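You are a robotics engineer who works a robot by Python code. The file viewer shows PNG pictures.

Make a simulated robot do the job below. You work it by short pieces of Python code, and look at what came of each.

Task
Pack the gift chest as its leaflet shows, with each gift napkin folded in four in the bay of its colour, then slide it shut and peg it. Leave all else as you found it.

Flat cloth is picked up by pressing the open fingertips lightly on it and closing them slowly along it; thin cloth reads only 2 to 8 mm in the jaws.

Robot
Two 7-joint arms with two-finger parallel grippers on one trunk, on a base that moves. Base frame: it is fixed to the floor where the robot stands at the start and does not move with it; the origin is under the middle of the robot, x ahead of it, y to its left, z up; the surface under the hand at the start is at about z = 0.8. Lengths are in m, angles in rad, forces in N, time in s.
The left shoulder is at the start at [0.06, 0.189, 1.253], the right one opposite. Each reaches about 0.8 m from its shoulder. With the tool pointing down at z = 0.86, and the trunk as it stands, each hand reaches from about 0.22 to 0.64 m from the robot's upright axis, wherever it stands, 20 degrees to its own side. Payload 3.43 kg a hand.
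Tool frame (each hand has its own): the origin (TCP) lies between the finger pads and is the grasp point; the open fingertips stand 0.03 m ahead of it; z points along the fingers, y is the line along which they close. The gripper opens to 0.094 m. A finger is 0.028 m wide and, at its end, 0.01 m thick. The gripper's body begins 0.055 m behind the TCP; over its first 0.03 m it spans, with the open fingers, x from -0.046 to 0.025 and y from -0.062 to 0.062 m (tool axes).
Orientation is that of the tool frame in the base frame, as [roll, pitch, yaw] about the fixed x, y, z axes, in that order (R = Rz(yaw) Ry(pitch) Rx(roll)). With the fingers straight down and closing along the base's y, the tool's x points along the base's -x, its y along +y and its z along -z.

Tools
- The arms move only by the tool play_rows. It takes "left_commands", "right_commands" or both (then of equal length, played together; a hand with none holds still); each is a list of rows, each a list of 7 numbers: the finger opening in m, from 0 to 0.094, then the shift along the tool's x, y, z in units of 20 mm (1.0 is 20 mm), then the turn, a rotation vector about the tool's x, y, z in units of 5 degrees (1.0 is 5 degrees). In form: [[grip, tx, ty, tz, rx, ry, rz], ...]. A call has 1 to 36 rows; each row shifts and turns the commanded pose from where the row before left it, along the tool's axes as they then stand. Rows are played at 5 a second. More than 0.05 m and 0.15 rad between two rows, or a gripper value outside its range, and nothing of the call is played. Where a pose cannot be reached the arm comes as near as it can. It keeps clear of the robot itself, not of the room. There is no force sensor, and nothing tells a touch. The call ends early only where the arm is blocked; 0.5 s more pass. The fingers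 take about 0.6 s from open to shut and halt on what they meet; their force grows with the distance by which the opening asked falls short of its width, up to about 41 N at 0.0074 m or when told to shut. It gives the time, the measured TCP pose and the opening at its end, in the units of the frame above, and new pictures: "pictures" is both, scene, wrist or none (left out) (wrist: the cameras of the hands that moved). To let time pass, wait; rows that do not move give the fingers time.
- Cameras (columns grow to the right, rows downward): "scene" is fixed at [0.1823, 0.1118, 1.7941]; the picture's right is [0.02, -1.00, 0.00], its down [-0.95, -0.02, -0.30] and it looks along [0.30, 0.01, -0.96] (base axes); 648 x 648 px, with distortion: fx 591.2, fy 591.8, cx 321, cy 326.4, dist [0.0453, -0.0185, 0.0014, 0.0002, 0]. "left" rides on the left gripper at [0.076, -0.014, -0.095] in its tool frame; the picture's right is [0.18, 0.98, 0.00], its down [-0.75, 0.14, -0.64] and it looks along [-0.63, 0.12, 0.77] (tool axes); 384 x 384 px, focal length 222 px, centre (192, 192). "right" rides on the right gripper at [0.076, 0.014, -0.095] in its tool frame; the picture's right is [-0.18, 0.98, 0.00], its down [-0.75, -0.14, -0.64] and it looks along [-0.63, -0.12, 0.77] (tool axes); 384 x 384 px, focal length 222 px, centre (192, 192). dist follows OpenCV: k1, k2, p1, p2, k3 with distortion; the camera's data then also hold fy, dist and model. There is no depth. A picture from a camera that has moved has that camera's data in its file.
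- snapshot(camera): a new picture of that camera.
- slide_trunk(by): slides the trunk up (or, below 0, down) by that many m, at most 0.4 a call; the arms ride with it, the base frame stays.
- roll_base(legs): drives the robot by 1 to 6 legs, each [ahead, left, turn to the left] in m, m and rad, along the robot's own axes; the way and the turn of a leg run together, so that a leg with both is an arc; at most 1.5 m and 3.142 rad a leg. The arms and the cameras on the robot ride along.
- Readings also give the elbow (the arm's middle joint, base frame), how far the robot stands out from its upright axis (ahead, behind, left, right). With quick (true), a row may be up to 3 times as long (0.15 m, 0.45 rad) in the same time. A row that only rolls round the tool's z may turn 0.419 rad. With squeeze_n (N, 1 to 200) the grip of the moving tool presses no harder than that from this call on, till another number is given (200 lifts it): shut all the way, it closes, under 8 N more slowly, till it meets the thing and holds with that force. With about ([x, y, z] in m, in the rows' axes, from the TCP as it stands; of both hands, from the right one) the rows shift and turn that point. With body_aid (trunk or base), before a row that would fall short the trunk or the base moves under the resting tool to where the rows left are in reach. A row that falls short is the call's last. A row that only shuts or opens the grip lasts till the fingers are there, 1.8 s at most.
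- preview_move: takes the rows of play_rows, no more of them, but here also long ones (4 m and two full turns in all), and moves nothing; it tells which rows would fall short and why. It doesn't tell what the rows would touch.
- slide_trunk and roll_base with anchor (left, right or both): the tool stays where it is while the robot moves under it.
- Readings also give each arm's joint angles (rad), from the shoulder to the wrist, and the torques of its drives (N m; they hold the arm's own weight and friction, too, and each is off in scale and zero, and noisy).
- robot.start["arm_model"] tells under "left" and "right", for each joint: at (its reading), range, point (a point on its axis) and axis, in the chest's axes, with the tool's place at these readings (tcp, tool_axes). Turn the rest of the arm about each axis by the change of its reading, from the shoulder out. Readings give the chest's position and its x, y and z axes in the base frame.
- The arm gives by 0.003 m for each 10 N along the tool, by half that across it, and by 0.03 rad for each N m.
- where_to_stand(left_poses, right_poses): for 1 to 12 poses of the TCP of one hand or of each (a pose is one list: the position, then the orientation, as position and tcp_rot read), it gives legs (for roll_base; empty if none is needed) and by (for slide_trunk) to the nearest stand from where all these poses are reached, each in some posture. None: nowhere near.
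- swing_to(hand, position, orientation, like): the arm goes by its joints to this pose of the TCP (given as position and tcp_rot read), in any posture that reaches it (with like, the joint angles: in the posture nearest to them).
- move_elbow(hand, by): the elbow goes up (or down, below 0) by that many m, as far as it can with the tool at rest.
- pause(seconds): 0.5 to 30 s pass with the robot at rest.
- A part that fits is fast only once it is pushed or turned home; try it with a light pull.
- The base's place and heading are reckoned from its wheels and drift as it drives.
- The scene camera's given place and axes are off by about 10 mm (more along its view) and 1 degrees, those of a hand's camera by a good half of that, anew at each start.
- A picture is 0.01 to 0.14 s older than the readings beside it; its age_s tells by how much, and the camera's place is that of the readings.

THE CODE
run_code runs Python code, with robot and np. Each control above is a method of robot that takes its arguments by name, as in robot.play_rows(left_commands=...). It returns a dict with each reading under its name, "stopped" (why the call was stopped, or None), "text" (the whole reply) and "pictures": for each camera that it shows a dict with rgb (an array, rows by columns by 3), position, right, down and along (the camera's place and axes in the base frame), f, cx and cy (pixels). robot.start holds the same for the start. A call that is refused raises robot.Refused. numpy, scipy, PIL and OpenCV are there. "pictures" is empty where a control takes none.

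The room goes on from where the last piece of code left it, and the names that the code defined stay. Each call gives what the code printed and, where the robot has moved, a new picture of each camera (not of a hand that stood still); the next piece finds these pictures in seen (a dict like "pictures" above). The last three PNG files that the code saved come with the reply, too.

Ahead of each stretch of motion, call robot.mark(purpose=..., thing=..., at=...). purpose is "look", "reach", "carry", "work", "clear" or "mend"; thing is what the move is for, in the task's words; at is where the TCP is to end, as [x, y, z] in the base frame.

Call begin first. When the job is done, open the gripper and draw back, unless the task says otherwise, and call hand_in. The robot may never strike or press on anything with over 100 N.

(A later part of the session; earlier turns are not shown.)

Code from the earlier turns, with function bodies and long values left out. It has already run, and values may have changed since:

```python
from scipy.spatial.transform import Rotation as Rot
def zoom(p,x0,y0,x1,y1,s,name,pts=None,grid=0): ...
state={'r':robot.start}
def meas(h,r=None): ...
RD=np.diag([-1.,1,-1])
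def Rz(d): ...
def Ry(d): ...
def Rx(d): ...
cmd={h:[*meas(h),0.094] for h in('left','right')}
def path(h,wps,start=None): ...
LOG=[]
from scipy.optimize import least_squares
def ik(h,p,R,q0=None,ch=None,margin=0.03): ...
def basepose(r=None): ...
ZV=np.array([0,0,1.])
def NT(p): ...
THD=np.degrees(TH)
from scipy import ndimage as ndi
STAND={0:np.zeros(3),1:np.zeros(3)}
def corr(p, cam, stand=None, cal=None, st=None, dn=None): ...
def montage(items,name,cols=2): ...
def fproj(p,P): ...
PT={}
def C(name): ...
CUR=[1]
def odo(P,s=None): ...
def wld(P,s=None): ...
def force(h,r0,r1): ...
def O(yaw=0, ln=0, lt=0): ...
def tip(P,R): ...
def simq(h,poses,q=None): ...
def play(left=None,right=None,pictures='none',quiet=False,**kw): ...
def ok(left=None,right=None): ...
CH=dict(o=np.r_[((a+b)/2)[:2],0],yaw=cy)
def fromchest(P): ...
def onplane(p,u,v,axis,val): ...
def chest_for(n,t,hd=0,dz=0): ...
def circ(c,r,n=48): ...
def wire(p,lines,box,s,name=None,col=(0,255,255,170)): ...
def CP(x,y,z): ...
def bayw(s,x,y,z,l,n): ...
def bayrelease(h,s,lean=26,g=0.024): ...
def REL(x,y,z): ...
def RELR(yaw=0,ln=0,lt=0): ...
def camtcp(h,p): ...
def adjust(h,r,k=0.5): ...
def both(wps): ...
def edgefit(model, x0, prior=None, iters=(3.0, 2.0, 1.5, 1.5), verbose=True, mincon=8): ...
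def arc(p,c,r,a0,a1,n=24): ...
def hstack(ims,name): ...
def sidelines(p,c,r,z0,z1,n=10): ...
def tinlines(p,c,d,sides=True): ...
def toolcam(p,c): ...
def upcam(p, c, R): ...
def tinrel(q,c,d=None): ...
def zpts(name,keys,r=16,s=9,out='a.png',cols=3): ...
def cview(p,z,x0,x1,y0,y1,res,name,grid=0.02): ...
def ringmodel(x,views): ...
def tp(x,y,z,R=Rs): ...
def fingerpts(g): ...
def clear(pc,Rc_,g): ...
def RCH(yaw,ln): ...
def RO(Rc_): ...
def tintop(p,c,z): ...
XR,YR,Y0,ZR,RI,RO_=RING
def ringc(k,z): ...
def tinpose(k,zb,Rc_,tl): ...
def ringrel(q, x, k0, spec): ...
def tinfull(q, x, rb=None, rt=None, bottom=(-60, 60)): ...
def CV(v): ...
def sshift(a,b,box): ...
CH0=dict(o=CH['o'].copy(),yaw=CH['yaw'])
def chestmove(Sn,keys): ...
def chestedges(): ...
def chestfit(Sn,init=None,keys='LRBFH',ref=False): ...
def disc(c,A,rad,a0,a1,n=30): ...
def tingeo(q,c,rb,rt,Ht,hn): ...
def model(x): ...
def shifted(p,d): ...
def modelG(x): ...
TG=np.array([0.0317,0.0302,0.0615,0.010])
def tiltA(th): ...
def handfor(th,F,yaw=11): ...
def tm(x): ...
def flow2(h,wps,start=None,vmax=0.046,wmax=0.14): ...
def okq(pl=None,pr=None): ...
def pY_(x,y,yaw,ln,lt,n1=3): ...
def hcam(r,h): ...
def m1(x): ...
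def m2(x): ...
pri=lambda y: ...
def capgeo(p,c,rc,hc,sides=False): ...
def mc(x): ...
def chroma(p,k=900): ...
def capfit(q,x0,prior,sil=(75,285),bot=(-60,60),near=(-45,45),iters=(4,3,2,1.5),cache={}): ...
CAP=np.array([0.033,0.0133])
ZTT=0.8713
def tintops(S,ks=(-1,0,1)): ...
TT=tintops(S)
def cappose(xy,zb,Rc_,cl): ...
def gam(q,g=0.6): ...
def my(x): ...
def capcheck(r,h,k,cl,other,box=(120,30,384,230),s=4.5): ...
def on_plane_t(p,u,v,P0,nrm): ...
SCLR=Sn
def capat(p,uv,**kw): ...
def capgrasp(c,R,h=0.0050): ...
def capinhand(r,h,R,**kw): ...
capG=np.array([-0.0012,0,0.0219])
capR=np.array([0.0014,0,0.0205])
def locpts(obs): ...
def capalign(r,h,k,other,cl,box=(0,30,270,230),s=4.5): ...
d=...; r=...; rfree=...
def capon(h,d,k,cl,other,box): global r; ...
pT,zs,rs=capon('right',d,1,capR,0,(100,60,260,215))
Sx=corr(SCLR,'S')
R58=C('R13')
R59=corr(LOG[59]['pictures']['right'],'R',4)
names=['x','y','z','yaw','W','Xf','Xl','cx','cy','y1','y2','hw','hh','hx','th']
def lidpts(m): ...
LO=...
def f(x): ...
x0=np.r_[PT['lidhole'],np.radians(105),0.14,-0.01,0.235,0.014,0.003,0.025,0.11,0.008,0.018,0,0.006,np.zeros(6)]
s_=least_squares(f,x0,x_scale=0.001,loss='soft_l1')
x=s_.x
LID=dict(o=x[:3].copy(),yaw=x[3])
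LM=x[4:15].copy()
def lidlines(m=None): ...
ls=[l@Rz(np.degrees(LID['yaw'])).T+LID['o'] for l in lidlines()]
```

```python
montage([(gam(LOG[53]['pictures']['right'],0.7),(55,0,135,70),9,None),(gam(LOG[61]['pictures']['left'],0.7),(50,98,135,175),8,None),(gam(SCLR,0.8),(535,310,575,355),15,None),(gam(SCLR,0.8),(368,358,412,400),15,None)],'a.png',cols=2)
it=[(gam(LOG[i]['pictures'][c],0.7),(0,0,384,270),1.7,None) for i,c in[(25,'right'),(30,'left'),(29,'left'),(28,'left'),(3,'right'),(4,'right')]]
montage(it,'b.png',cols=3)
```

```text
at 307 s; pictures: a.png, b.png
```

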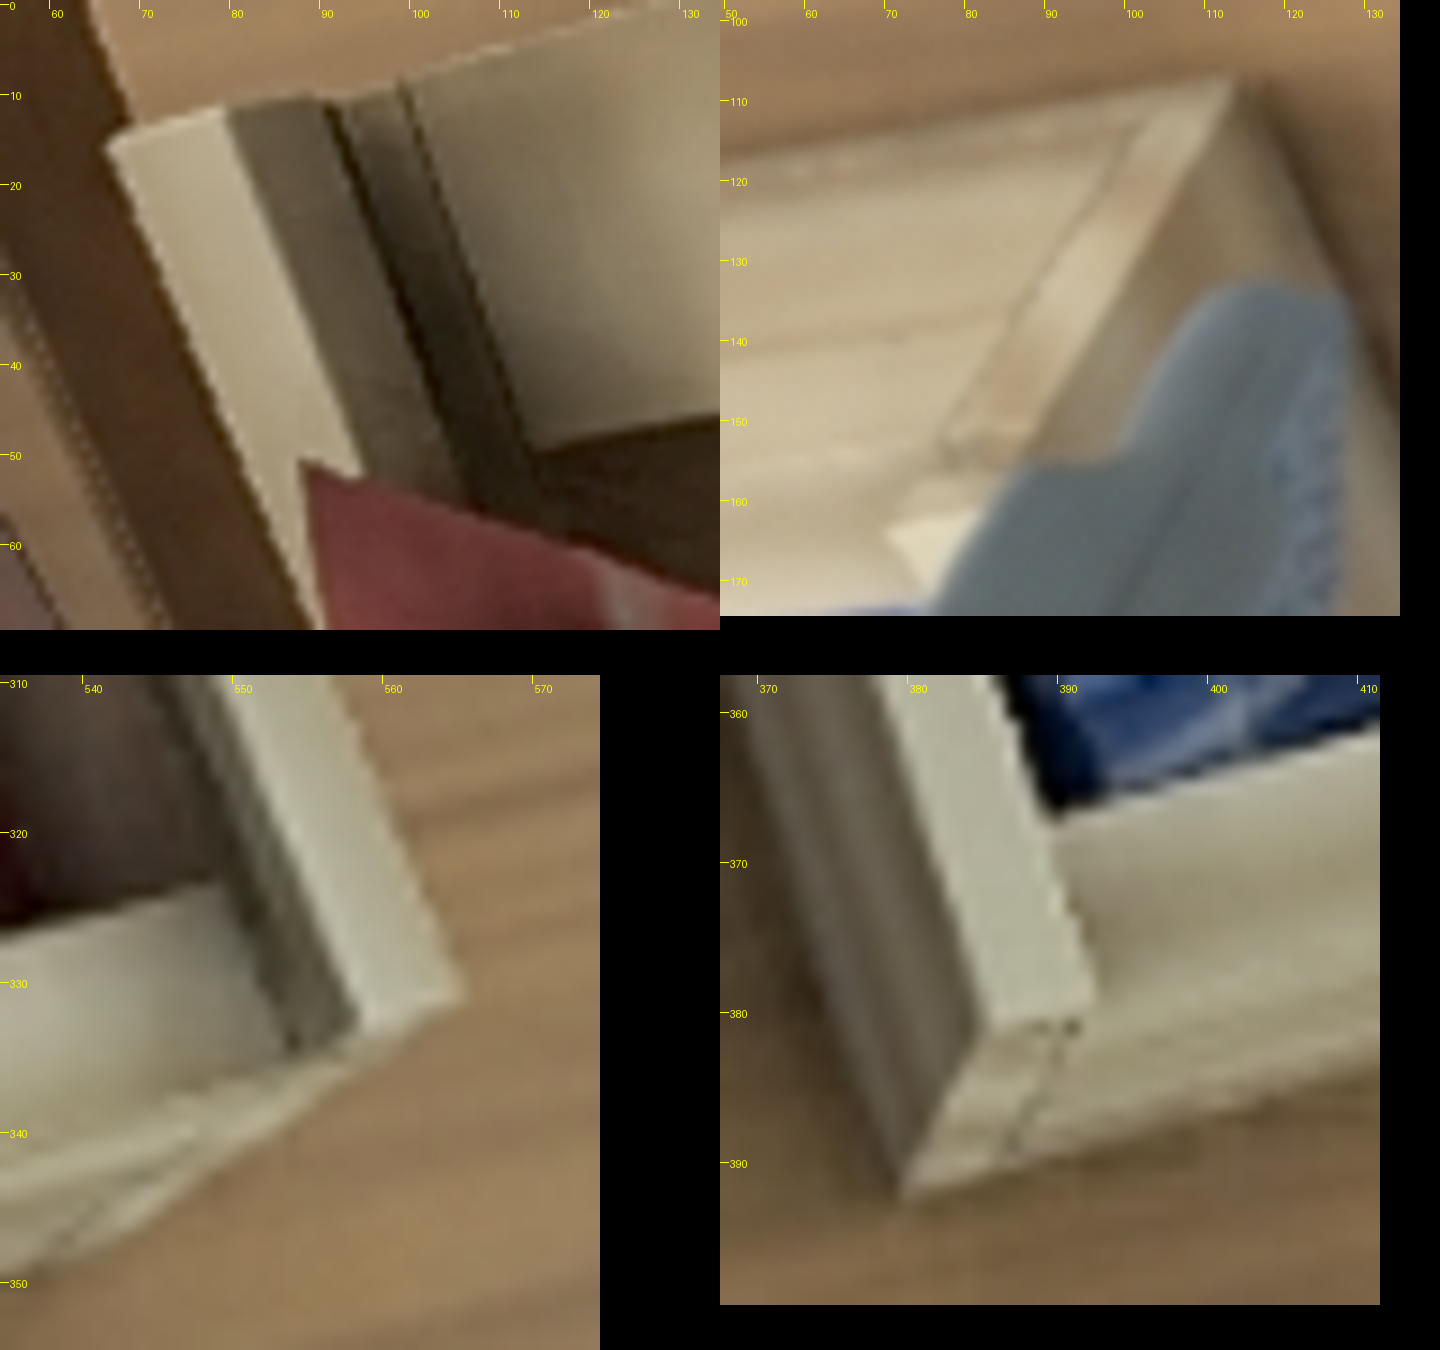

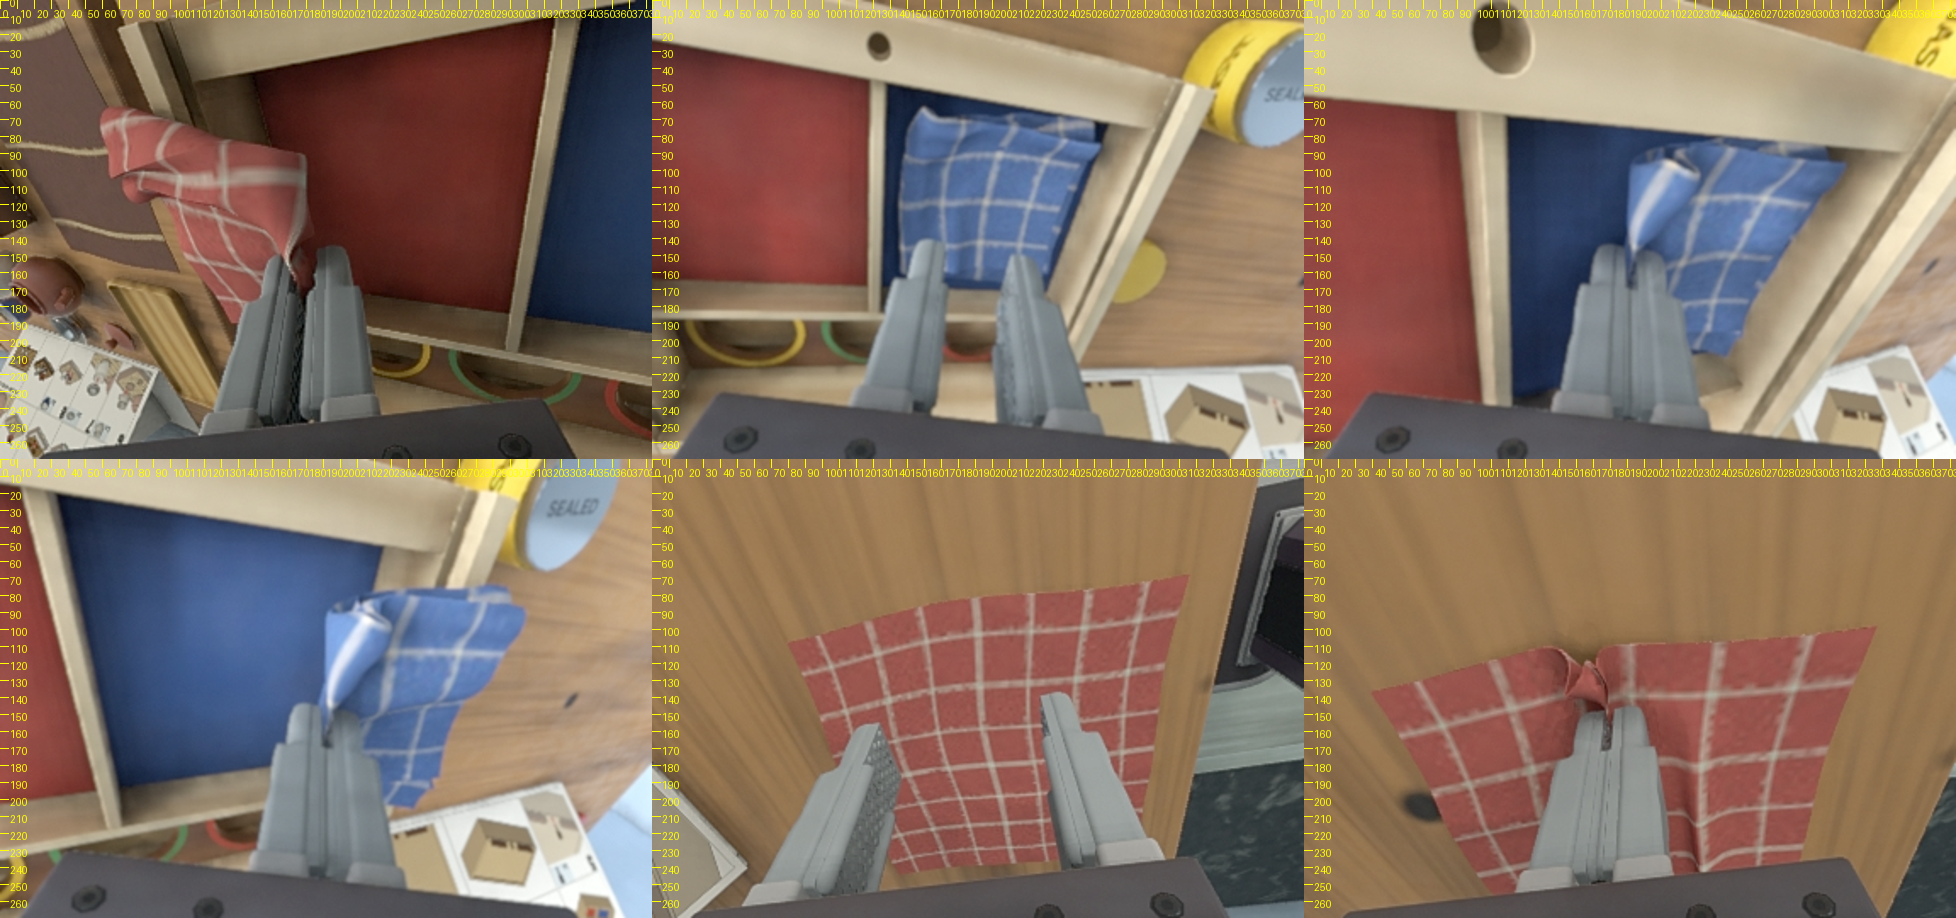

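```python
R53=corr(LOG[53]['pictures']['right'],'R',4);sv=dict(CH);CH.update(o=CH0['o'],yaw=CH0['yaw'])
print('groove',[np.round(onplane(R53,*uv,1,-0.1362),4) for uv in[(86.5,30),(97.7,30),(106.7,30)]]);CH.update(sv)
u=cmd['right'][1][:,1];pS=cmd['right'][0]-u*0.0005;pS[2]=zs+0.0003
pr0=path('right',[dict(p=pS,n=2),dict(g=0.069,n=1),dict(n=2),dict(p=pS+ZV*0.016,n=2),dict(p=pS+ZV*0.052,n=2)])
pr1=flow2('right',[(CP(0.205,0.02,0.99),RO(RCH(27,12)),0.06,2),(CP(0.24,-0.20,1.03),O(2,12),0.05,5),(CP(0.25,-0.25,1.03),O(0,12),0.05,2)],start=pr0[-1])
RGc=RCH(-20,12)
pl1=path('left',[dict(n=len(pr0)-2+1)])+flow2('left',[(CP(0.16,0.20,1.0),RO(RCH(-8,10)),None,5),(cappose(TT[0]+[-0.003,0.02],0.935,RGc,capG),RO(RGc),None,5),(cappose(TT[0],ZTT+0.025,RGc,capG),None,None,2),(cappose(TT[0],ZTT+0.009,RGc,capG),None,None,3)])
PR=pr0[2:]+pr1;print([round(float(np.linalg.norm(a[0]-PR[min(i,len(PR)-1)][0])),2) for i,a in enumerate(pl1)]);print(np.round(simq('left',pl1)[7::2],2))
if ok(path('left',[dict(n=2)])+pl1,pr0+pr1):
    robot.mark(purpose='work',thing='red cap',at=list(map(float,pS)))
    r=play(right=pr0[:2],quiet=True)
    robot.mark(purpose='clear',thing='red cap',at=list(map(float,pr0[-1][0])))
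    r=play(right=pr0[2:],quiet=True)
    robot.mark(purpose='carry',thing='green cap',at=list(map(float,pl1[-1][0])))
    r=play(left=pl1[len(pr0)-2:],right=pr1,pictures='both');rfree=r
    d=capalign(r,'left',0,None,capG,box=(60,30,330,230))
```

```text
groove [array([ 0.008 , -0.1362,  0.9047]), array([ 0.0092, -0.1362,  0.8961]), array([ 0.0102, -0.1362,  0.8885])]
[0.32, 0.32, 0.32, 0.32, 0.32, 0.31, 0.31, 0.34, 0.33, 0.33, 0.33, 0.34, 0.34, 0.34, 0.33, 0.31, 0.3, 0.28, 0.28, 0.28, 0.28, 0.28, 0.28]
[[ 0.44  0.56  0.49  1.7  -0.03  0.29 -0.2   0.  ]
 [ 0.26  0.44  0.58  1.83  0.03  0.16 -0.19  0.  ]
 [ 0.05  0.38  0.64  1.89  0.07  0.07 -0.14  0.  ]
 [-0.18  0.34  0.73  1.81 -0.16  0.08  0.22  0.  ]
 [-0.39  0.45  0.73  1.62 -0.24  0.16  0.42  0.  ]
 [-0.5   0.6   0.66  1.48 -0.22  0.2   0.42  0.  ]
 [-0.54  0.72  0.68  1.34 -0.27  0.2   0.51  0.  ]
 [-0.54  0.76  0.69  1.31 -0.3   0.18  0.54  0.  ]]
every row is in reach
left p [ 0.5814 -0.0963  0.9154] rpy [3.141 0.209 3.062] w 0.0638 err mm [-0.6 -1.9  0.6] deg [0.04 0.02 0.08]
   q [-0.536, 0.754, 0.709, 1.311, -0.304, 0.173, 0.541] tau [-0.86, -13.16, -9.36, -2.3, -0.02, -0.25, 0.01]
right p [ 0.6977 -0.3217  1.0293] rpy [ 3.138  0.212 -2.885] w 0.0495 err mm [-2.8  0.7 -0.7] deg [ 0.23 -0.09  0.24]
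   q [0.208, 0.754, 0.126, 1.738, 0.18, 0.321, -0.422] tau [-1.09, -11.32, -9.66, -4.85, -0.14, -0.32, 0.0]
t 314.6 stopped None trunk [-0.829, 0.161] base [0.1368, -0.1605, 0.21]
tin - cap [  1.1   1.7 -22.9]
at 315 s; pictures: scene, right, left, a.png
```

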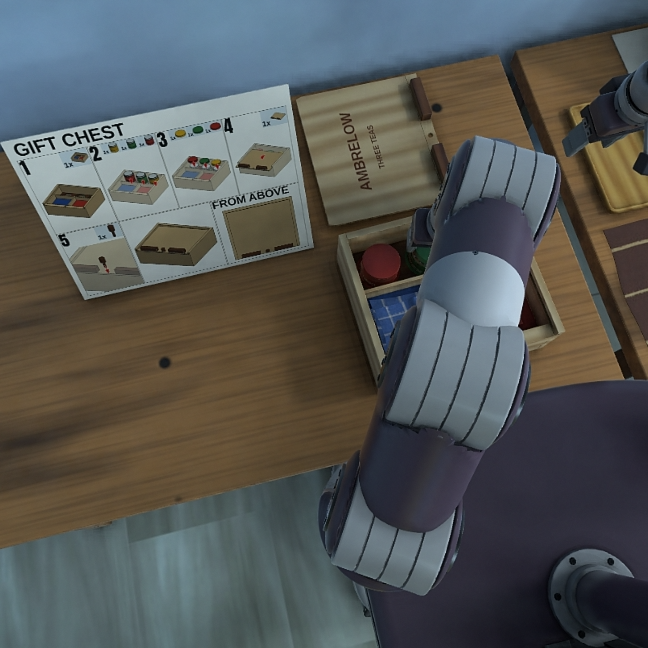

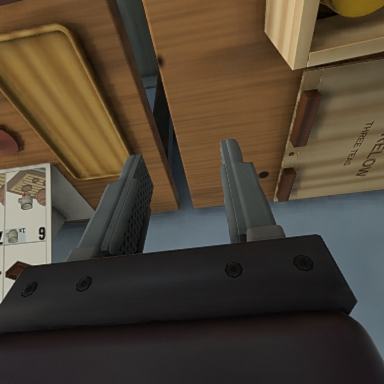

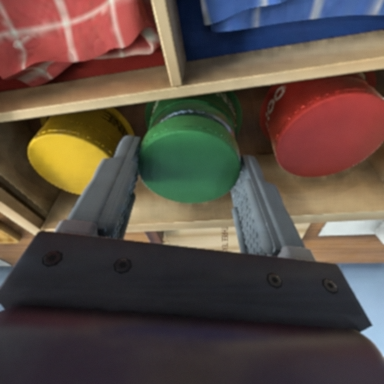

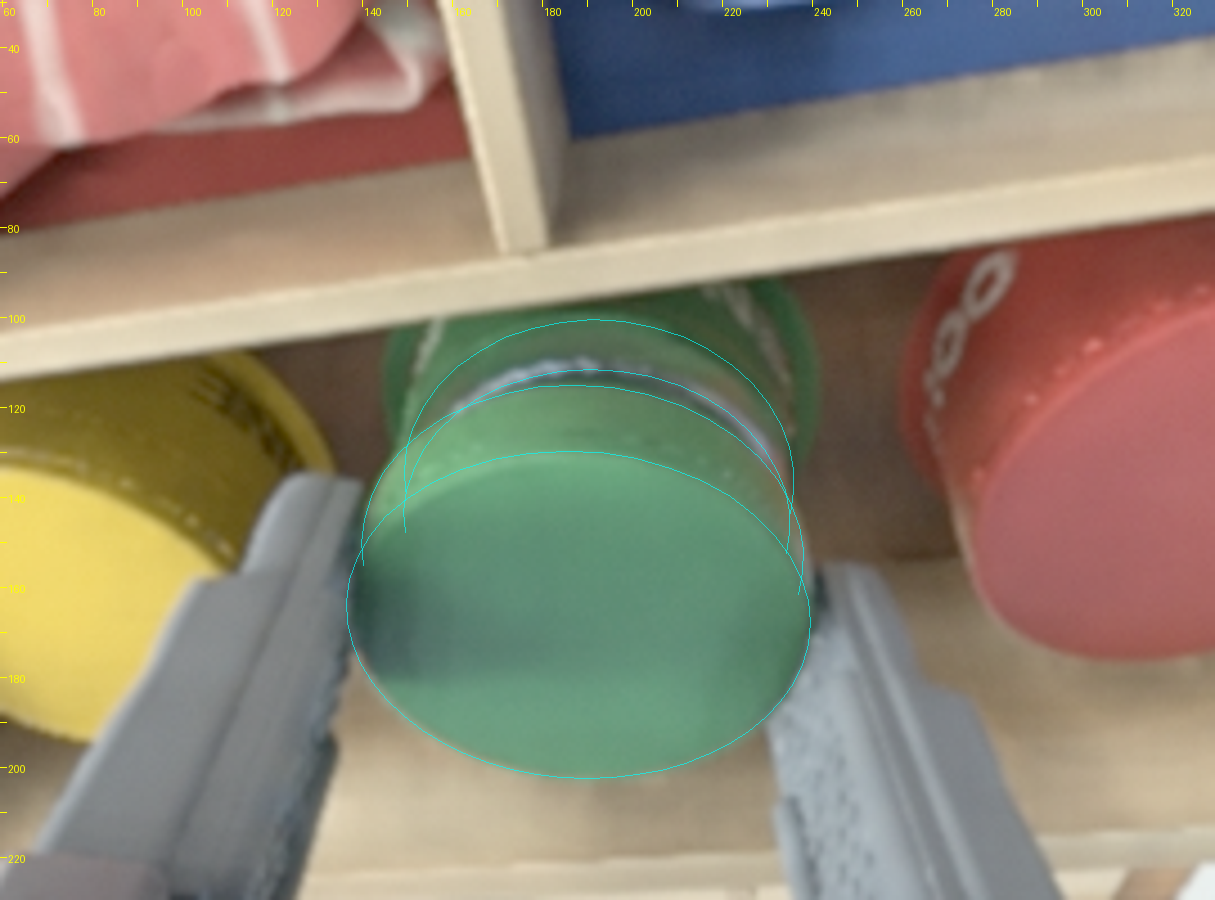

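```python
q,pc,Rmc=hcam(r,'left');q2=gam(q);ct=np.r_[TT[0],ZTT]-pc
xr_=edgefit(lambda x:ringrel(chroma(q) if False else q2,x,0,[(0,(-125,-95),'o'),(0,(60,100),'o'),(-1,(75,130),'o')]),np.r_[ringc(0,ZR)-pc,0],prior=lambda y:np.array([y[3]/0.001,(y[2]-ZR+pc[2])/0.0005]),iters=(3,2,1.5),mincon=3);print('rings off',xr_[:3]-(ringc(0,ZR)-pc))
xk=edgefit(lambda x:[(q,arc(q,x,CAP[0]-0.0004,100,250,40)),(q,arc(q,x,CAP[0]-0.0008,-50,50,20))],np.r_[TT[1],0.8755]-pc,iters=(5,3,2,1.5),mincon=4);print('red cap top',xk+pc,TT[1])
# the rim's bright band, as it looked for the red tin (its middle lay 1.7 px inside the model)
def band(q,c,a0=-42,a1=42):
    P=arc(q,c,TG[1],a0,a1,15);uv=fproj(q,P);t=np.gradient(uv,axis=0);t/=np.linalg.norm(t,axis=1,keepdims=True);nr=np.c_[-t[:,1],t[:,0]];nr*=np.sign(nr[:,1:2])
    s=np.arange(-5,5,0.1);Q=uv[:,None]+s[None,:,None]*nr[:,None];a=q['rgb'].astype(float);sat=(a.max(2)-a.min(2))/(a.max(2)+5)
    v=ndi.map_coordinates(ndi.gaussian_filter(sat,0.6),[Q[...,1],Q[...,0]],order=1);w=np.clip(np.percentile(v,45,axis=1)[:,None]-v,0,None);return np.round((w*s).sum(1)/w.sum(1),1)
print('green',band(q,ct))
iR=[i for i,l in enumerate(LOG) if abs(l['clock']-302.9)<0.2][0];qr,pcr,_=hcam(LOG[iR],'right');print('red',band(qr,np.r_[TT[1],ZTT]-pcr+[-0.0008,0,0]))
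```

```text
x [ 0.0053 -0.0005 -0.0756  0.    ] rms px 0.19 n 19 sd mm [0.51 0.18 0.46 1.  ]
rings off [-0.0019 -0.0013 -0.0016]
x [ 0.0057  0.0881 -0.0374] rms px 0.41 n 52 sd mm [0.24 0.15 0.25]
red cap top [0.2007 0.0877 0.878 ] [0.2035 0.0881]
green [-0.3 -0.4 -0.3 -0.3 -0.  -0.8 -0.8 -1.1 -1.6 -1.  -0.8 -0.9 -0.8 -1.1 -1.4]
red [1.1 1.  1.3 1.6 2.  2.2 2.  2.2 2.3 2.3 2.2 2.1 1.8 1.8 1.5]
at 315 s; pictures: none, as the robot has not moved
```

```python
c1=ct+np.array([-0.0022,0.0008,0]);q3=gam(q,0.5)
ls=[arc(q,c1,TG[1],-75,75),arc(q,c1-ZV*0.01,TG[0],-80,80)]+[l for l in sidelines(q,c1,TG[0],c1[2]-0.03,c1[2]-0.01)]+[arc(q,c1+np.r_[ringc(0,ZR)[:2]-TT[0],ZR-ZTT],RO_,-100,100)]
hstack([wire(q3,ls,(135,82,250,150),8),wire(q3,[],(135,82,250,150),8)],'a.png')
```

```text
at 315 s; pictures: a.png
```

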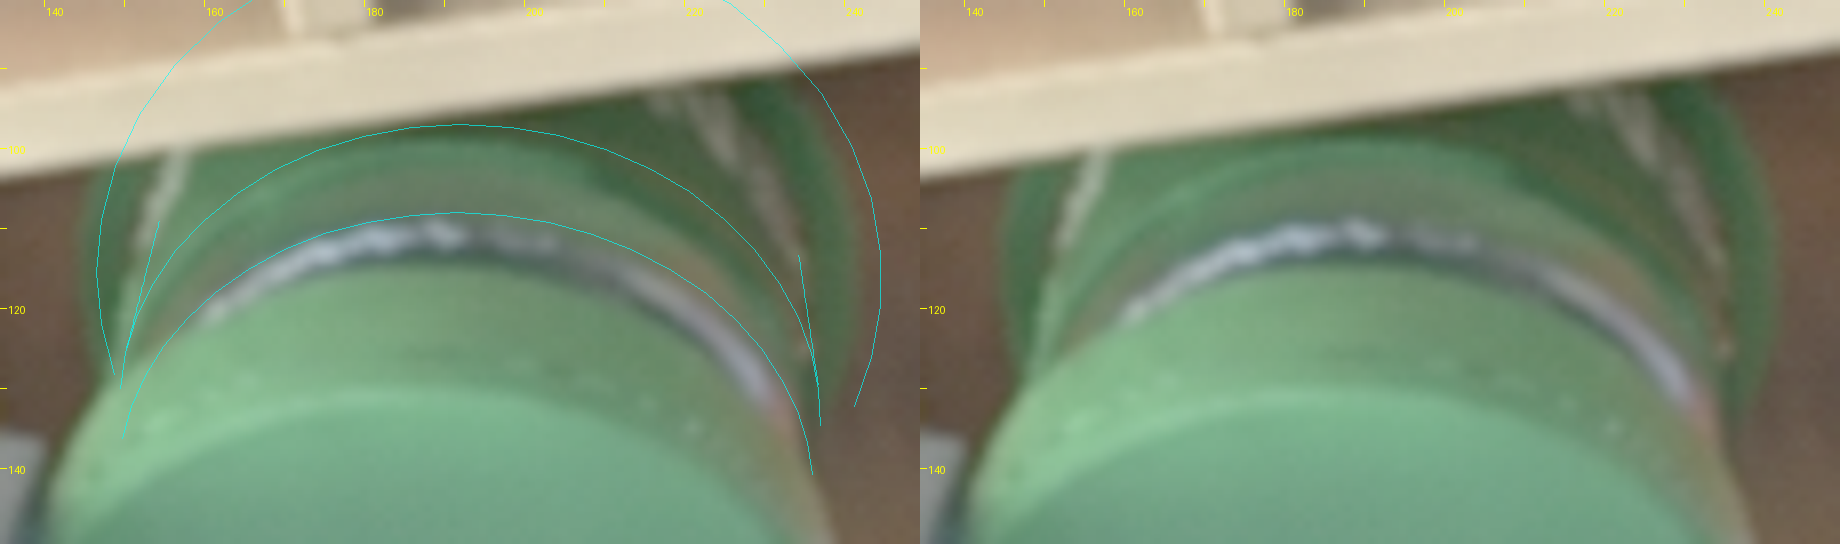

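```python
pT,zs,rs=capon('left',np.array([-0.0012,0.0008,-0.0226]),0,capG,None,(110,60,270,215))
if zs is None: zoom(gam(r['pictures']['left']),110,60,270,215,6,'b.png',grid=10)
```

```text
left p [ 0.582  -0.0961  0.9014] rpy [3.141 0.209 3.062] w 0.0638 err mm [ 1.3 -2.2 -0.1] deg [0.04 0.02 0.08]
   q [-0.534, 0.787, 0.724, 1.276, -0.328, 0.157, 0.565] tau [-0.98, -13.76, -8.97, -2.03, -0.06, -0.33, 0.01]
t 316.2 stopped None trunk [-0.829, 0.161] base [0.1368, -0.1605, 0.21]
F [ 0.8694  0.2858 -0.8904]
left p [ 0.5828 -0.0968  0.8935] rpy [-3.141  0.218  3.06 ] w 0.064 err mm [ 2.1 -2.9  9. ] deg [-0.07 -0.49 -0.04]
   q [-0.532, 0.815, 0.731, 1.241, -0.346, 0.148, 0.579] tau [-0.19, -4.68, -2.74, 1.16, 0.09, 0.22, -0.01]
t 317.8 stopped None trunk [-0.829, 0.161] base [0.1367, -0.1605, 0.21]
F [-1.919  -0.1591 21.6568]
seat under first touch 0.01197193842708899 cap top over tin top by reading 0.0010778667794946184
left p [ 0.583  -0.0953  0.9   ] rpy [-3.141  0.215  3.061] w 0.0639 err mm [ 2.3 -1.4  0. ] deg [-0.06 -0.31  0.01]
   q [-0.534, 0.785, 0.742, 1.258, -0.353, 0.155, 0.588] tau [-1.12, -13.0, -8.67, -1.2, 0.14, 0.07, -0.06]
t 318.9 stopped None trunk [-0.829, 0.161] base [0.1369, -0.1605, 0.21]
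F [ 2.1704 -0.7866 -0.8201]
at 319 s; pictures: scene, left, b.png
```

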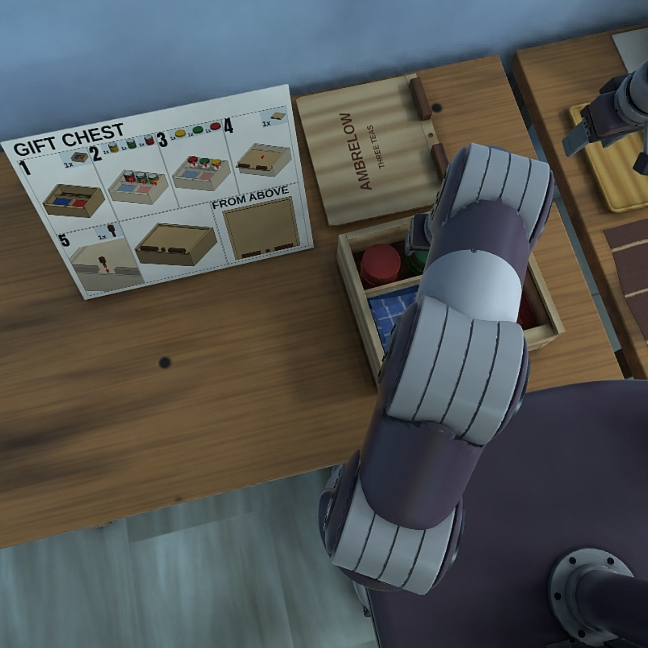

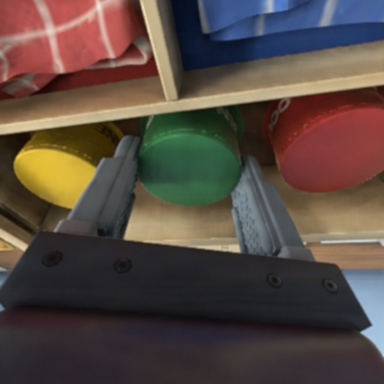

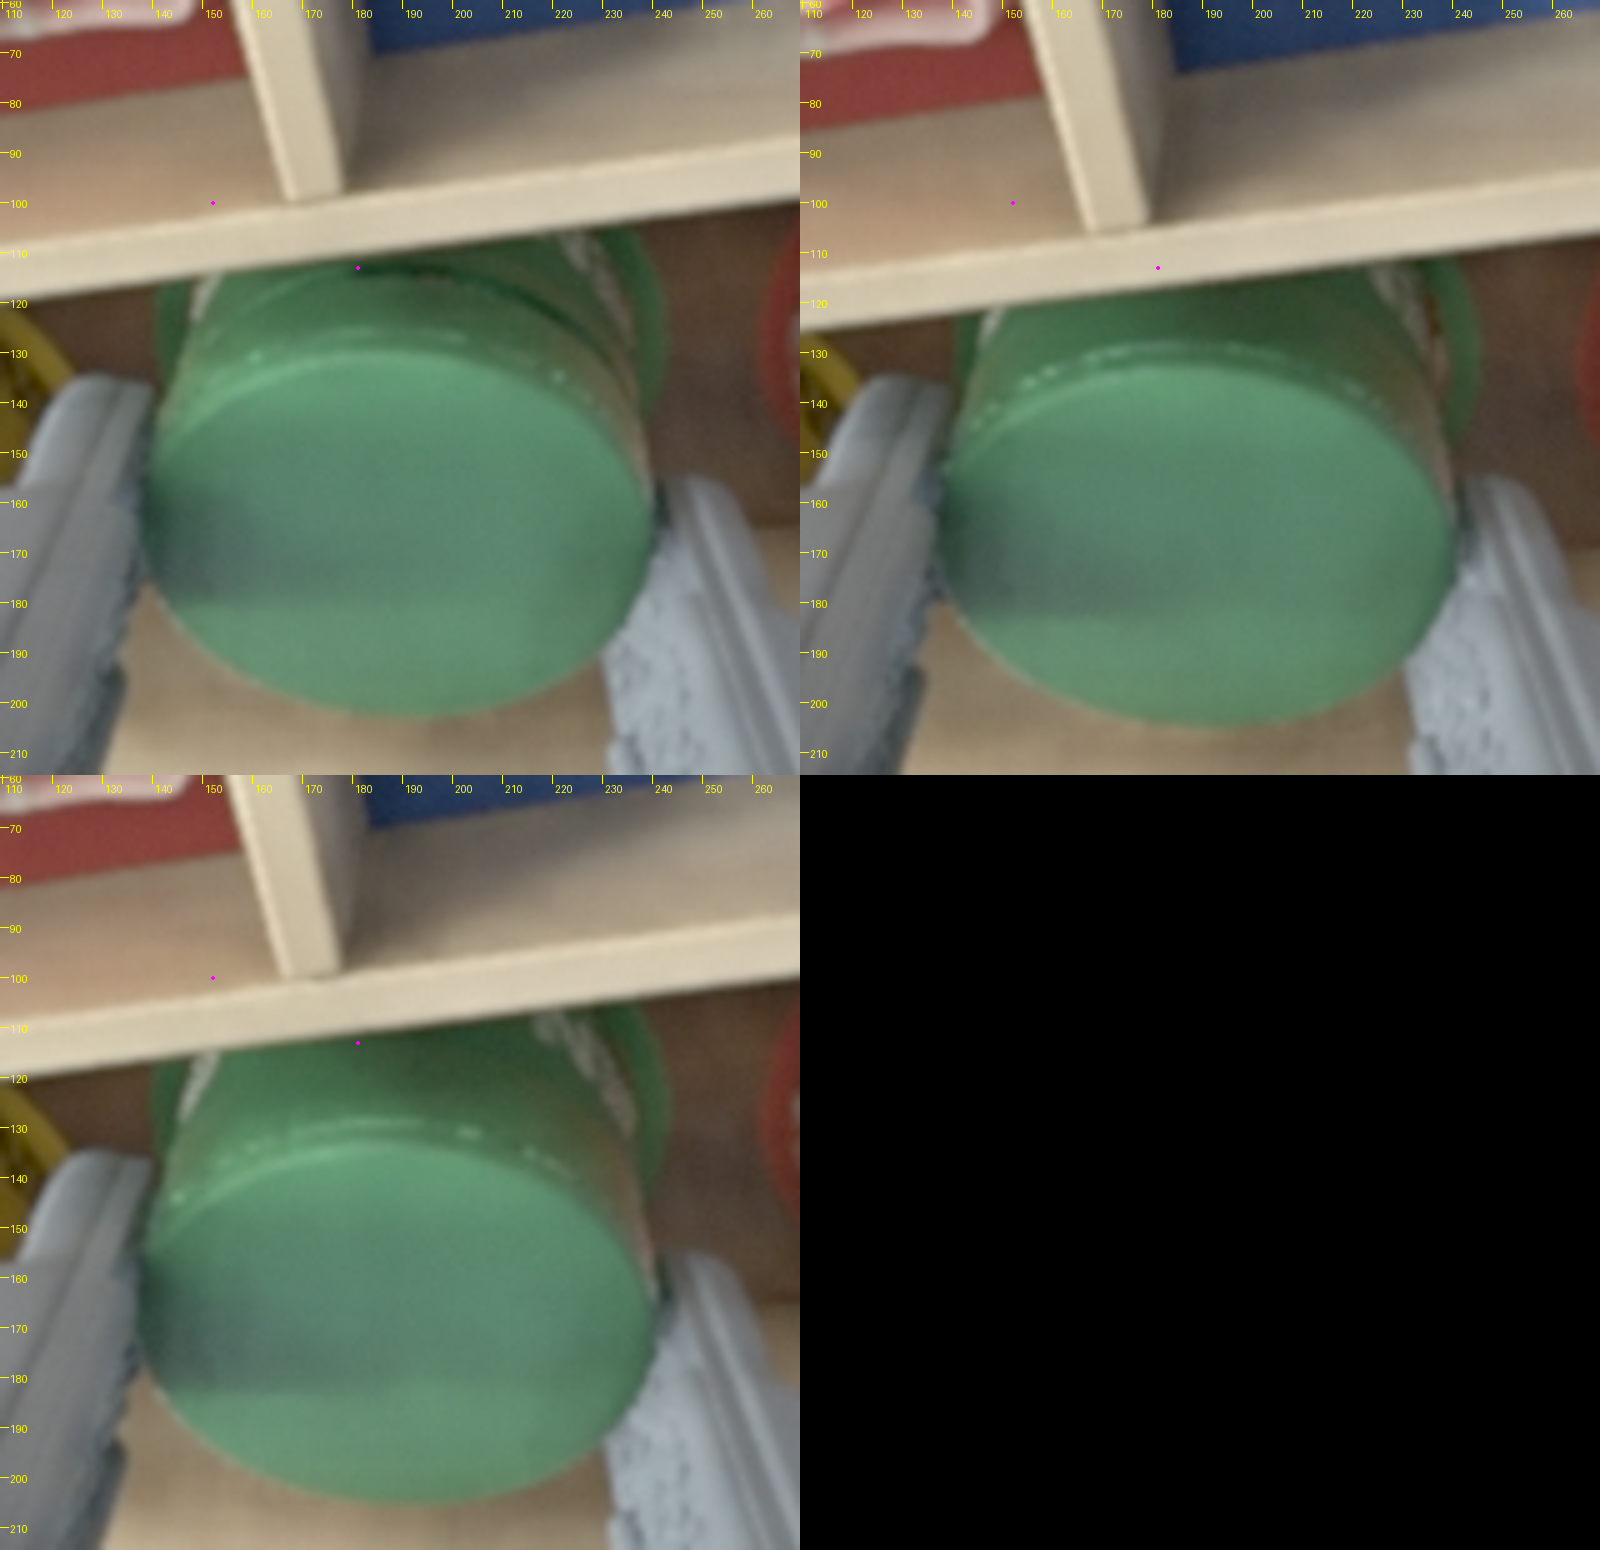

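```python
YG=0.052;LL=12
def lidR(yaw,pitch=0,roll=0): return Rz(yaw)@Ry(-pitch)@Rx(roll)      # pitch>0: nose up; roll>0: left side up
Rhl=Rz(-90)@Ry(-LL)@RD                     # hand in the lid's frame
thl=tip(np.array([0.0007,YG,0.0046]),Rhl)
def lidhand(o,A): return o+A@thl,A@Rhl
print('grasp NT',NT(lidhand(LID['o'],Rz(np.degrees(LID['yaw'])))[0]))
q0=state['r']['right_joint angles'];cy=np.degrees(CH['yaw'])
ch6=chest_for(*NT(wld(np.r_[basepose()[:2],0]))[:2],np.degrees(basepose()[2]+STAND[CUR[0]][2])-THD)
p,R=lidhand(LID['o'],Rz(np.degrees(LID['yaw'])));qg_,e=ik('right',p,R,q0,ch=ch6);print('pick',np.round(qg_,2),e)
for tS in(-0.2,-0.12,-0.04,0.02):
    ch=chest_for(-0.19,tS,3.2);q_=qg_;out=[]
    for f_ in np.linspace(0,1,12):
        o=fromchest([-0.26*f_+0.3*(1-f_),0,0.895+0.04]);q_,e=ik('right',*lidhand(o,Rz(cy+88*(1-f_))),q_,ch=ch)
    for x_ in(-0.26,-0.2,-0.13,-0.06,0.01):
        q_,e=ik('right',*lidhand(fromchest([x_,0,0.895]),Rz(cy)),q_,ch=ch);out.append(np.round(np.r_[q_,e*1000],2).tolist())
    print(tS,out[0],out[2],out[4])
```

```text
grasp NT [ 0.75   -0.293   0.8507]
pick [-0.14  1.75 -0.12  0.56 -0.04  0.74  0.15] 6.263682780209233e-07
-0.2 [-0.81, 0.57, 0.76, 1.66, -0.45, 0.34, 2.81, 0.0] [-0.58, 0.81, 0.56, 1.33, -0.32, 0.58, 2.44, 0.0] [-0.44, 1.47, -0.22, 1.05, -0.23, 0.93, 2.16, 1.84]
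-0.12 [-0.61, 0.36, 1.02, 1.71, -0.78, 0.24, 2.96, 0.0] [-0.42, 0.65, 0.76, 1.4, -0.44, 0.46, 2.39, 0.0] [-0.31, 1.11, 0.37, 0.92, -0.27, 0.83, 2.07, 0.0]
-0.04 [-0.33, 0.05, 1.4, 1.61, -0.93, 0.25, 2.82, 0.0] [-0.21, 0.49, 0.98, 1.36, -0.53, 0.41, 2.28, 0.0] [-0.15, 0.97, 0.56, 0.92, -0.31, 0.75, 1.95, 0.0]
0.02 [-0.07, -0.08, 1.54, 1.58, -1.06, 0.24, 2.68, 0.0] [-0.04, 0.44, 1.03, 1.37, -0.62, 0.37, 2.2, 0.0] [-0.03, 0.93, 0.6, 0.95, -0.33, 0.7, 1.86, 0.0]
at 319 s; pictures: none, as the robot has not moved
```

```python
pS=cmd['left'][0].copy();pS[2]=zs+0.0005
pl0=path('left',[dict(p=pS,n=2),dict(g=0.071,n=1),dict(n=2),dict(p=pS+ZV*0.018,n=2),dict(p=pS+ZV*0.055,n=2)])
pl1=flow2('left',[(CP(0.17,0.07,0.99),RO(RCH(-20,10)),0.08,2),(REL(0.42,0.23,1.02),RELR(-28,5,-4),0.085,5),(REL(0.42,0.27,1.02),RELR(-30,4,-5),0.085,2)],start=pl0[-1])
def toodo(p,R): return odo(p),Rz(-np.degrees(STAND[CUR[0]][2]))@R
pLg,RLg=toodo(*lidhand(LID['o'],Rz(np.degrees(LID['yaw']))))
pr1=path('right',[dict(n=2)])+flow2('right',[(pLg+ZV*0.13-RLg[:,2]*0.03+CV((0,-0.03,0)),RLg,0.046,4),(pLg+ZV*0.055,RLg,0.046,4)])
if ok(pl0+pl1,path('right',[dict(n=len(pl0))])+pr1+flow2('right',[(pLg,None,None,3)],start=pr1[-1])):
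    robot.mark(purpose='work',thing='green cap',at=list(map(float,pS)))
    r=play(left=pl0[:2],quiet=True)
    robot.mark(purpose='clear',thing='green cap',at=list(map(float,pl0[-1][0])))
    r=play(left=pl0[2:],quiet=True)
    robot.mark(purpose='reach',thing='lid',at=list(map(float,pLg)))
    r=play(left=pl1,right=pr1,pictures='both');rfree=r
    Rn=corr(r['pictures']['right'],'R',CUR[0]);ls=[l@Rz(np.degrees(LID['yaw'])).T+LID['o'] for l in lidlines()]
    wire(gam(Rn,0.8),ls,(100,0,384,250),4,'a.png')
```

```text
every row is in reach
left p [0.4941 0.1894 1.0218] rpy [-3.1    0.102  2.826] w 0.0851 err mm [ 2.7 -1.7  1.8] deg [-0.01  0.13 -0.07]
   q [0.276, 0.335, 0.724, 1.63, 0.253, 0.419, -1.031] tau [-0.41, -10.37, -9.18, -2.17, 0.13, -0.11, -0.06]
right p [ 0.7918 -0.1335  0.9086] rpy [ 3.139  0.206 -2.914] w 0.0456 err mm [-2.4 -2.   2.9] deg [ 0.1   0.22 -0.02]
   q [-0.147, 1.468, -0.044, 0.866, -0.042, 0.646, 0.157] tau [-0.87, -14.27, -11.77, -6.9, -0.16, -0.31, -0.05]
t 325.3 stopped None trunk [-0.829, 0.161] base [0.1368, -0.1605, 0.21]
at 325 s; pictures: scene, right, left, a.png
```

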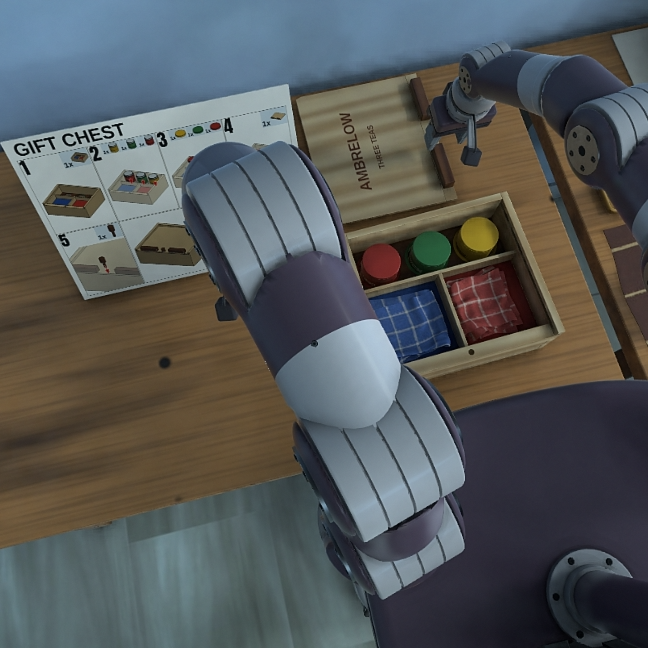

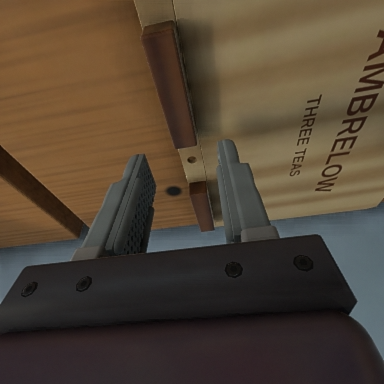

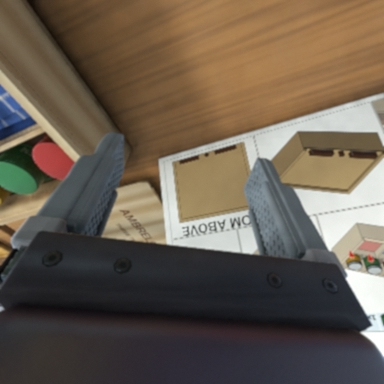

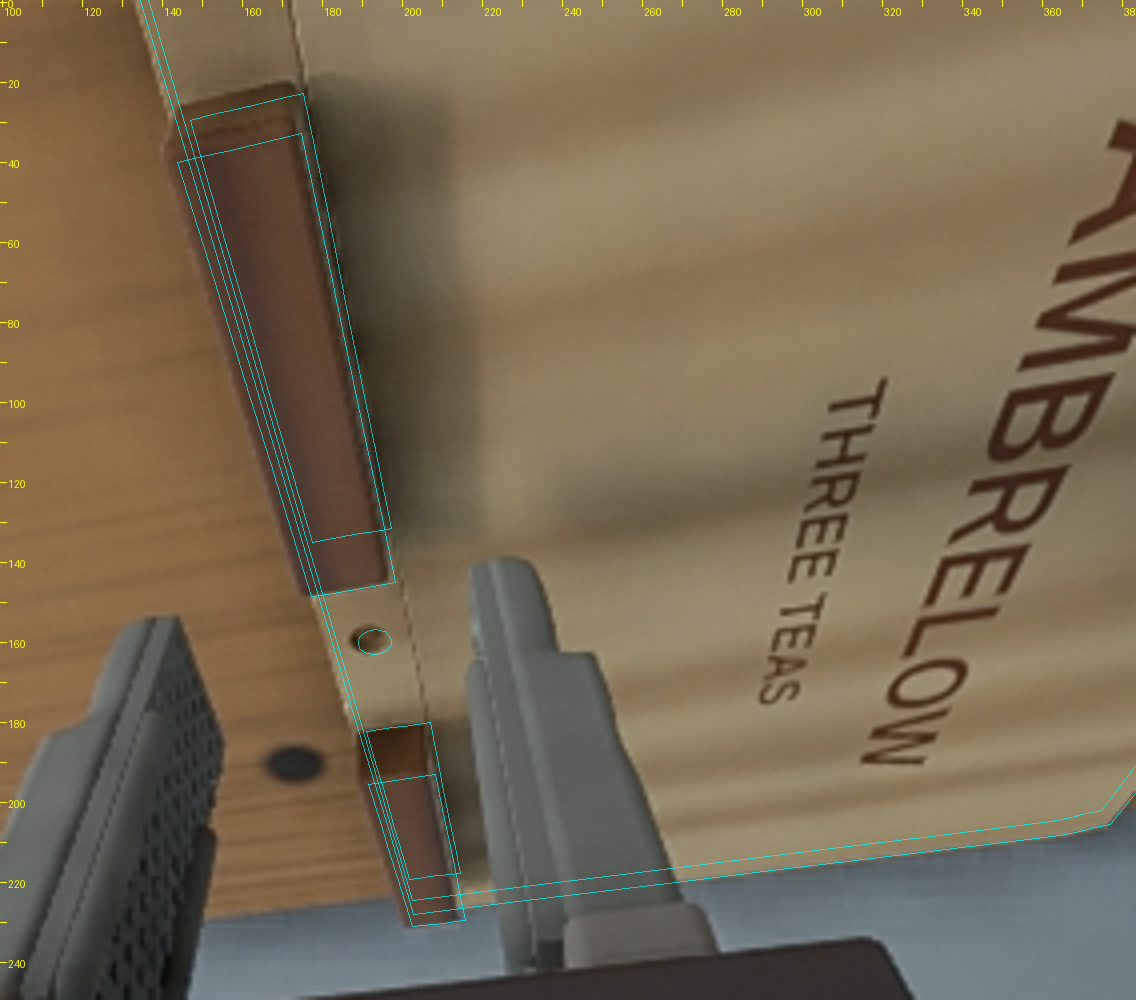

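```python
def lidfit(q,o,A,lines=None,free=(1,1,1,1,1,1),iters=(4,3,2,1.5),mincon=6,extra=None):
    # q: list of (picture, [polylines in the lid's frame]); returns the lid's origin and axes
    def pose(x): return o+x[:3],Rot.from_rotvec(x[3:6]).as_matrix()@A
    def m(x):
        o_,A_=pose(x);return [(p,l@A_.T+o_) for p,ls in q for l in ls]
    sg=np.array([0.01 if f==1 else f for f in free[:3]]+[0.05 if f==1 else f for f in free[3:]])
    x=edgefit(m,np.zeros(6),prior=lambda y:y/sg,iters=iters,mincon=mincon);return pose(x)
def L_(a,b,n=12): return np.linspace(a,b,n)
W_,Xf,Xl,cx_,cy_,y1,y2,hw,hh,hx,th=LM
pg=pLg-RLg[:,1]*0.0008
pr=flow2('right',[(pg+ZV*0.022,None,None,2),(pg+ZV*0.003,None,None,2),(pg,None,None,1)])
robot.mark(purpose='reach',thing='lid',at=list(map(float,pg)))
r=play(right=pr,pictures='wrist');print('F',force('right',rfree,r));rL0=r
qt=toolcam(r['pictures']['right'],'R');At=Rhl.T;ot=-Rhl.T@thl
wire(gam(qt,0.8),[l@At.T+ot for l in lidlines()],(60,0,384,250),3.6,'a.png')
```

```text
right p [ 0.7948 -0.1324  0.8529] rpy [ 3.139  0.206 -2.914] w 0.0456 err mm [ 0.4 -0.1  2.2] deg [ 0.1   0.22 -0.02]
   q [-0.145, 1.721, -0.101, 0.606, -0.037, 0.709, 0.152] tau [-1.06, -13.15, -11.33, -6.6, -0.1, -0.26, -0.02]
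t 326.6 stopped None trunk [-0.829, 0.161] base [0.1368, -0.1605, 0.21]
F [-0.1481 -0.3711  1.5904]
at 327 s; pictures: scene, right, a.png
```

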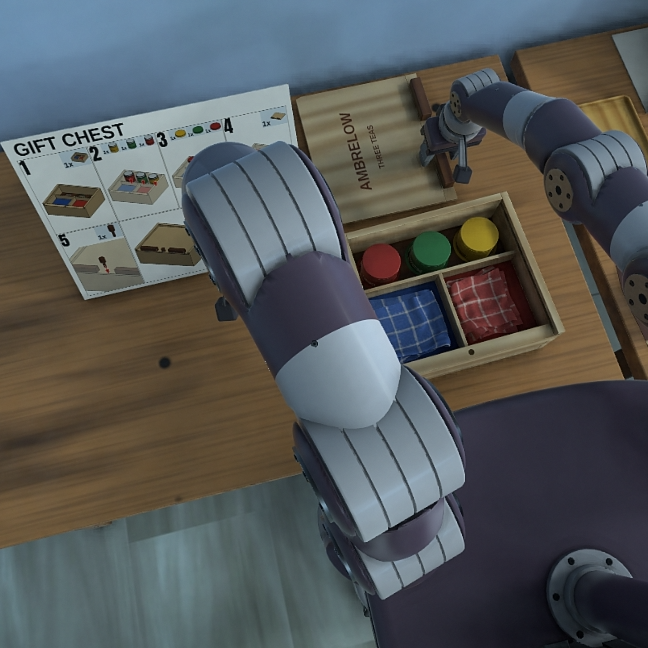

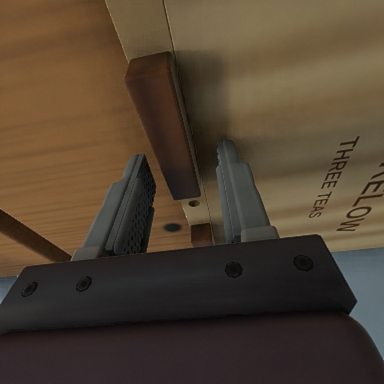

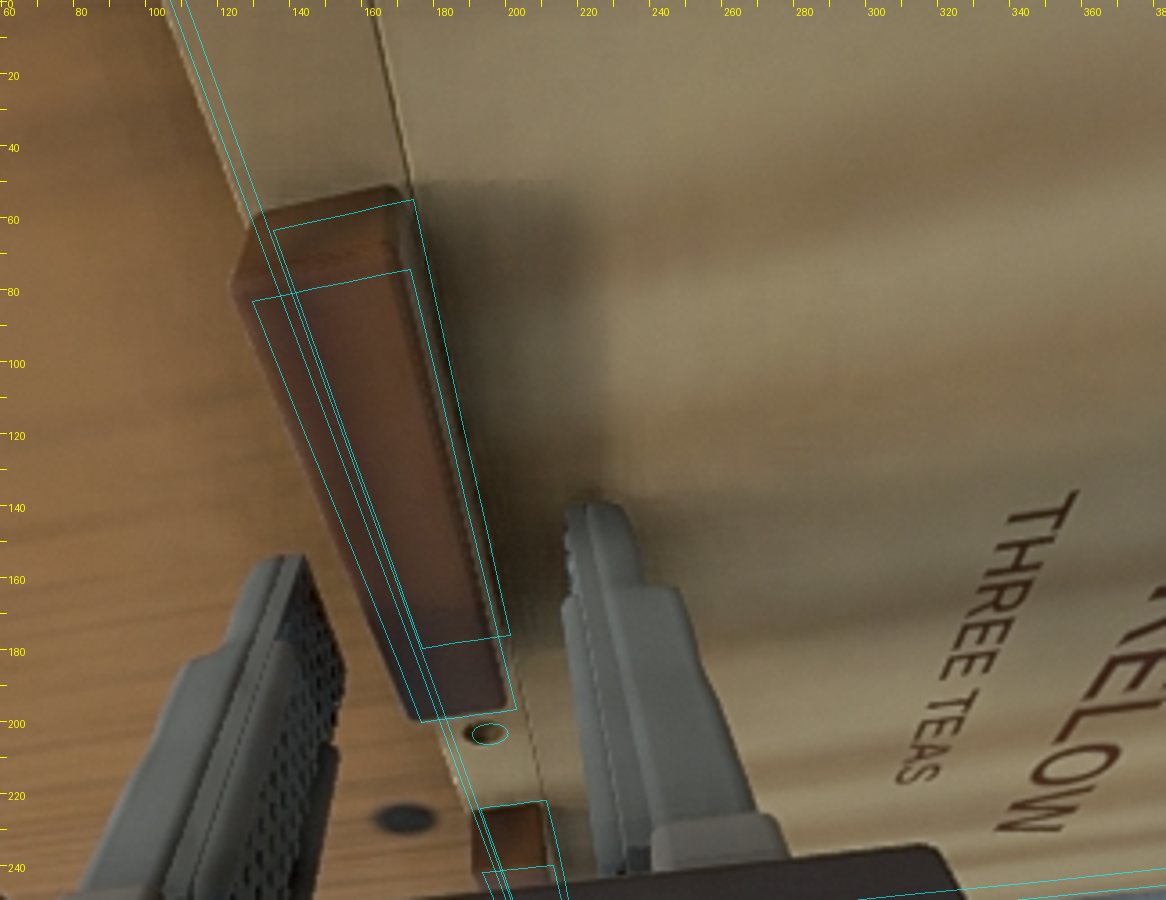

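```python
p0=cmd['right'][0]-RLg[:,1]*0.0017-ZV*0.0015
pr=path('right',[dict(p=p0,g=0.03,n=2),dict(g=0.02,n=2),dict(g=0.0,n=1),dict(n=1)])
r=play(right=pr,pictures='both');rL1=r
if 0.014<r['right_width']<0.021:
    robot.mark(purpose='carry',thing='lid',at=list(map(float,p0+ZV*0.035)))
    r=play(right=path('right',[dict(p=p0+ZV*0.035,n=5,ease=True)]),pictures='both');rL2=r;print('F',force('right',rL1,r))
    hstack([wire(gam(toolcam(x['pictures']['right'],'R'),0.8),[l@At.T+ot for l in lidlines()],(90,0,384,250),3.2) for x in(rL1,rL2)],'a.png')
```

```text
right p [ 0.7951 -0.1332  0.8517] rpy [ 3.139  0.212 -2.912] w 0.0195 err mm [0.3 0.7 2.5] deg [ 0.17 -0.11  0.09]
   q [-0.141, 1.726, -0.101, 0.6, -0.035, 0.705, 0.145] tau [-0.74, -12.11, -10.23, -5.9, -0.2, -0.51, -0.09]
t 328.3 stopped None trunk [-0.829, 0.161] base [0.1368, -0.1605, 0.21]
right p [ 0.7957 -0.135   0.8842] rpy [-3.138  0.206 -2.91 ] w 0.0195 err mm [ 0.9 -1.1 -0. ] deg [-0.24  0.15  0.13]
   q [-0.141, 1.564, -0.052, 0.757, -0.042, 0.667, 0.148] tau [-0.76, -14.98, -13.13, -7.61, -0.07, -0.41, -0.01]
t 329.7 stopped None trunk [-0.829, 0.161] base [0.1368, -0.1605, 0.21]
F [ 1.5661 -0.3836 -7.106 ]
at 330 s; pictures: scene, right, a.png
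```

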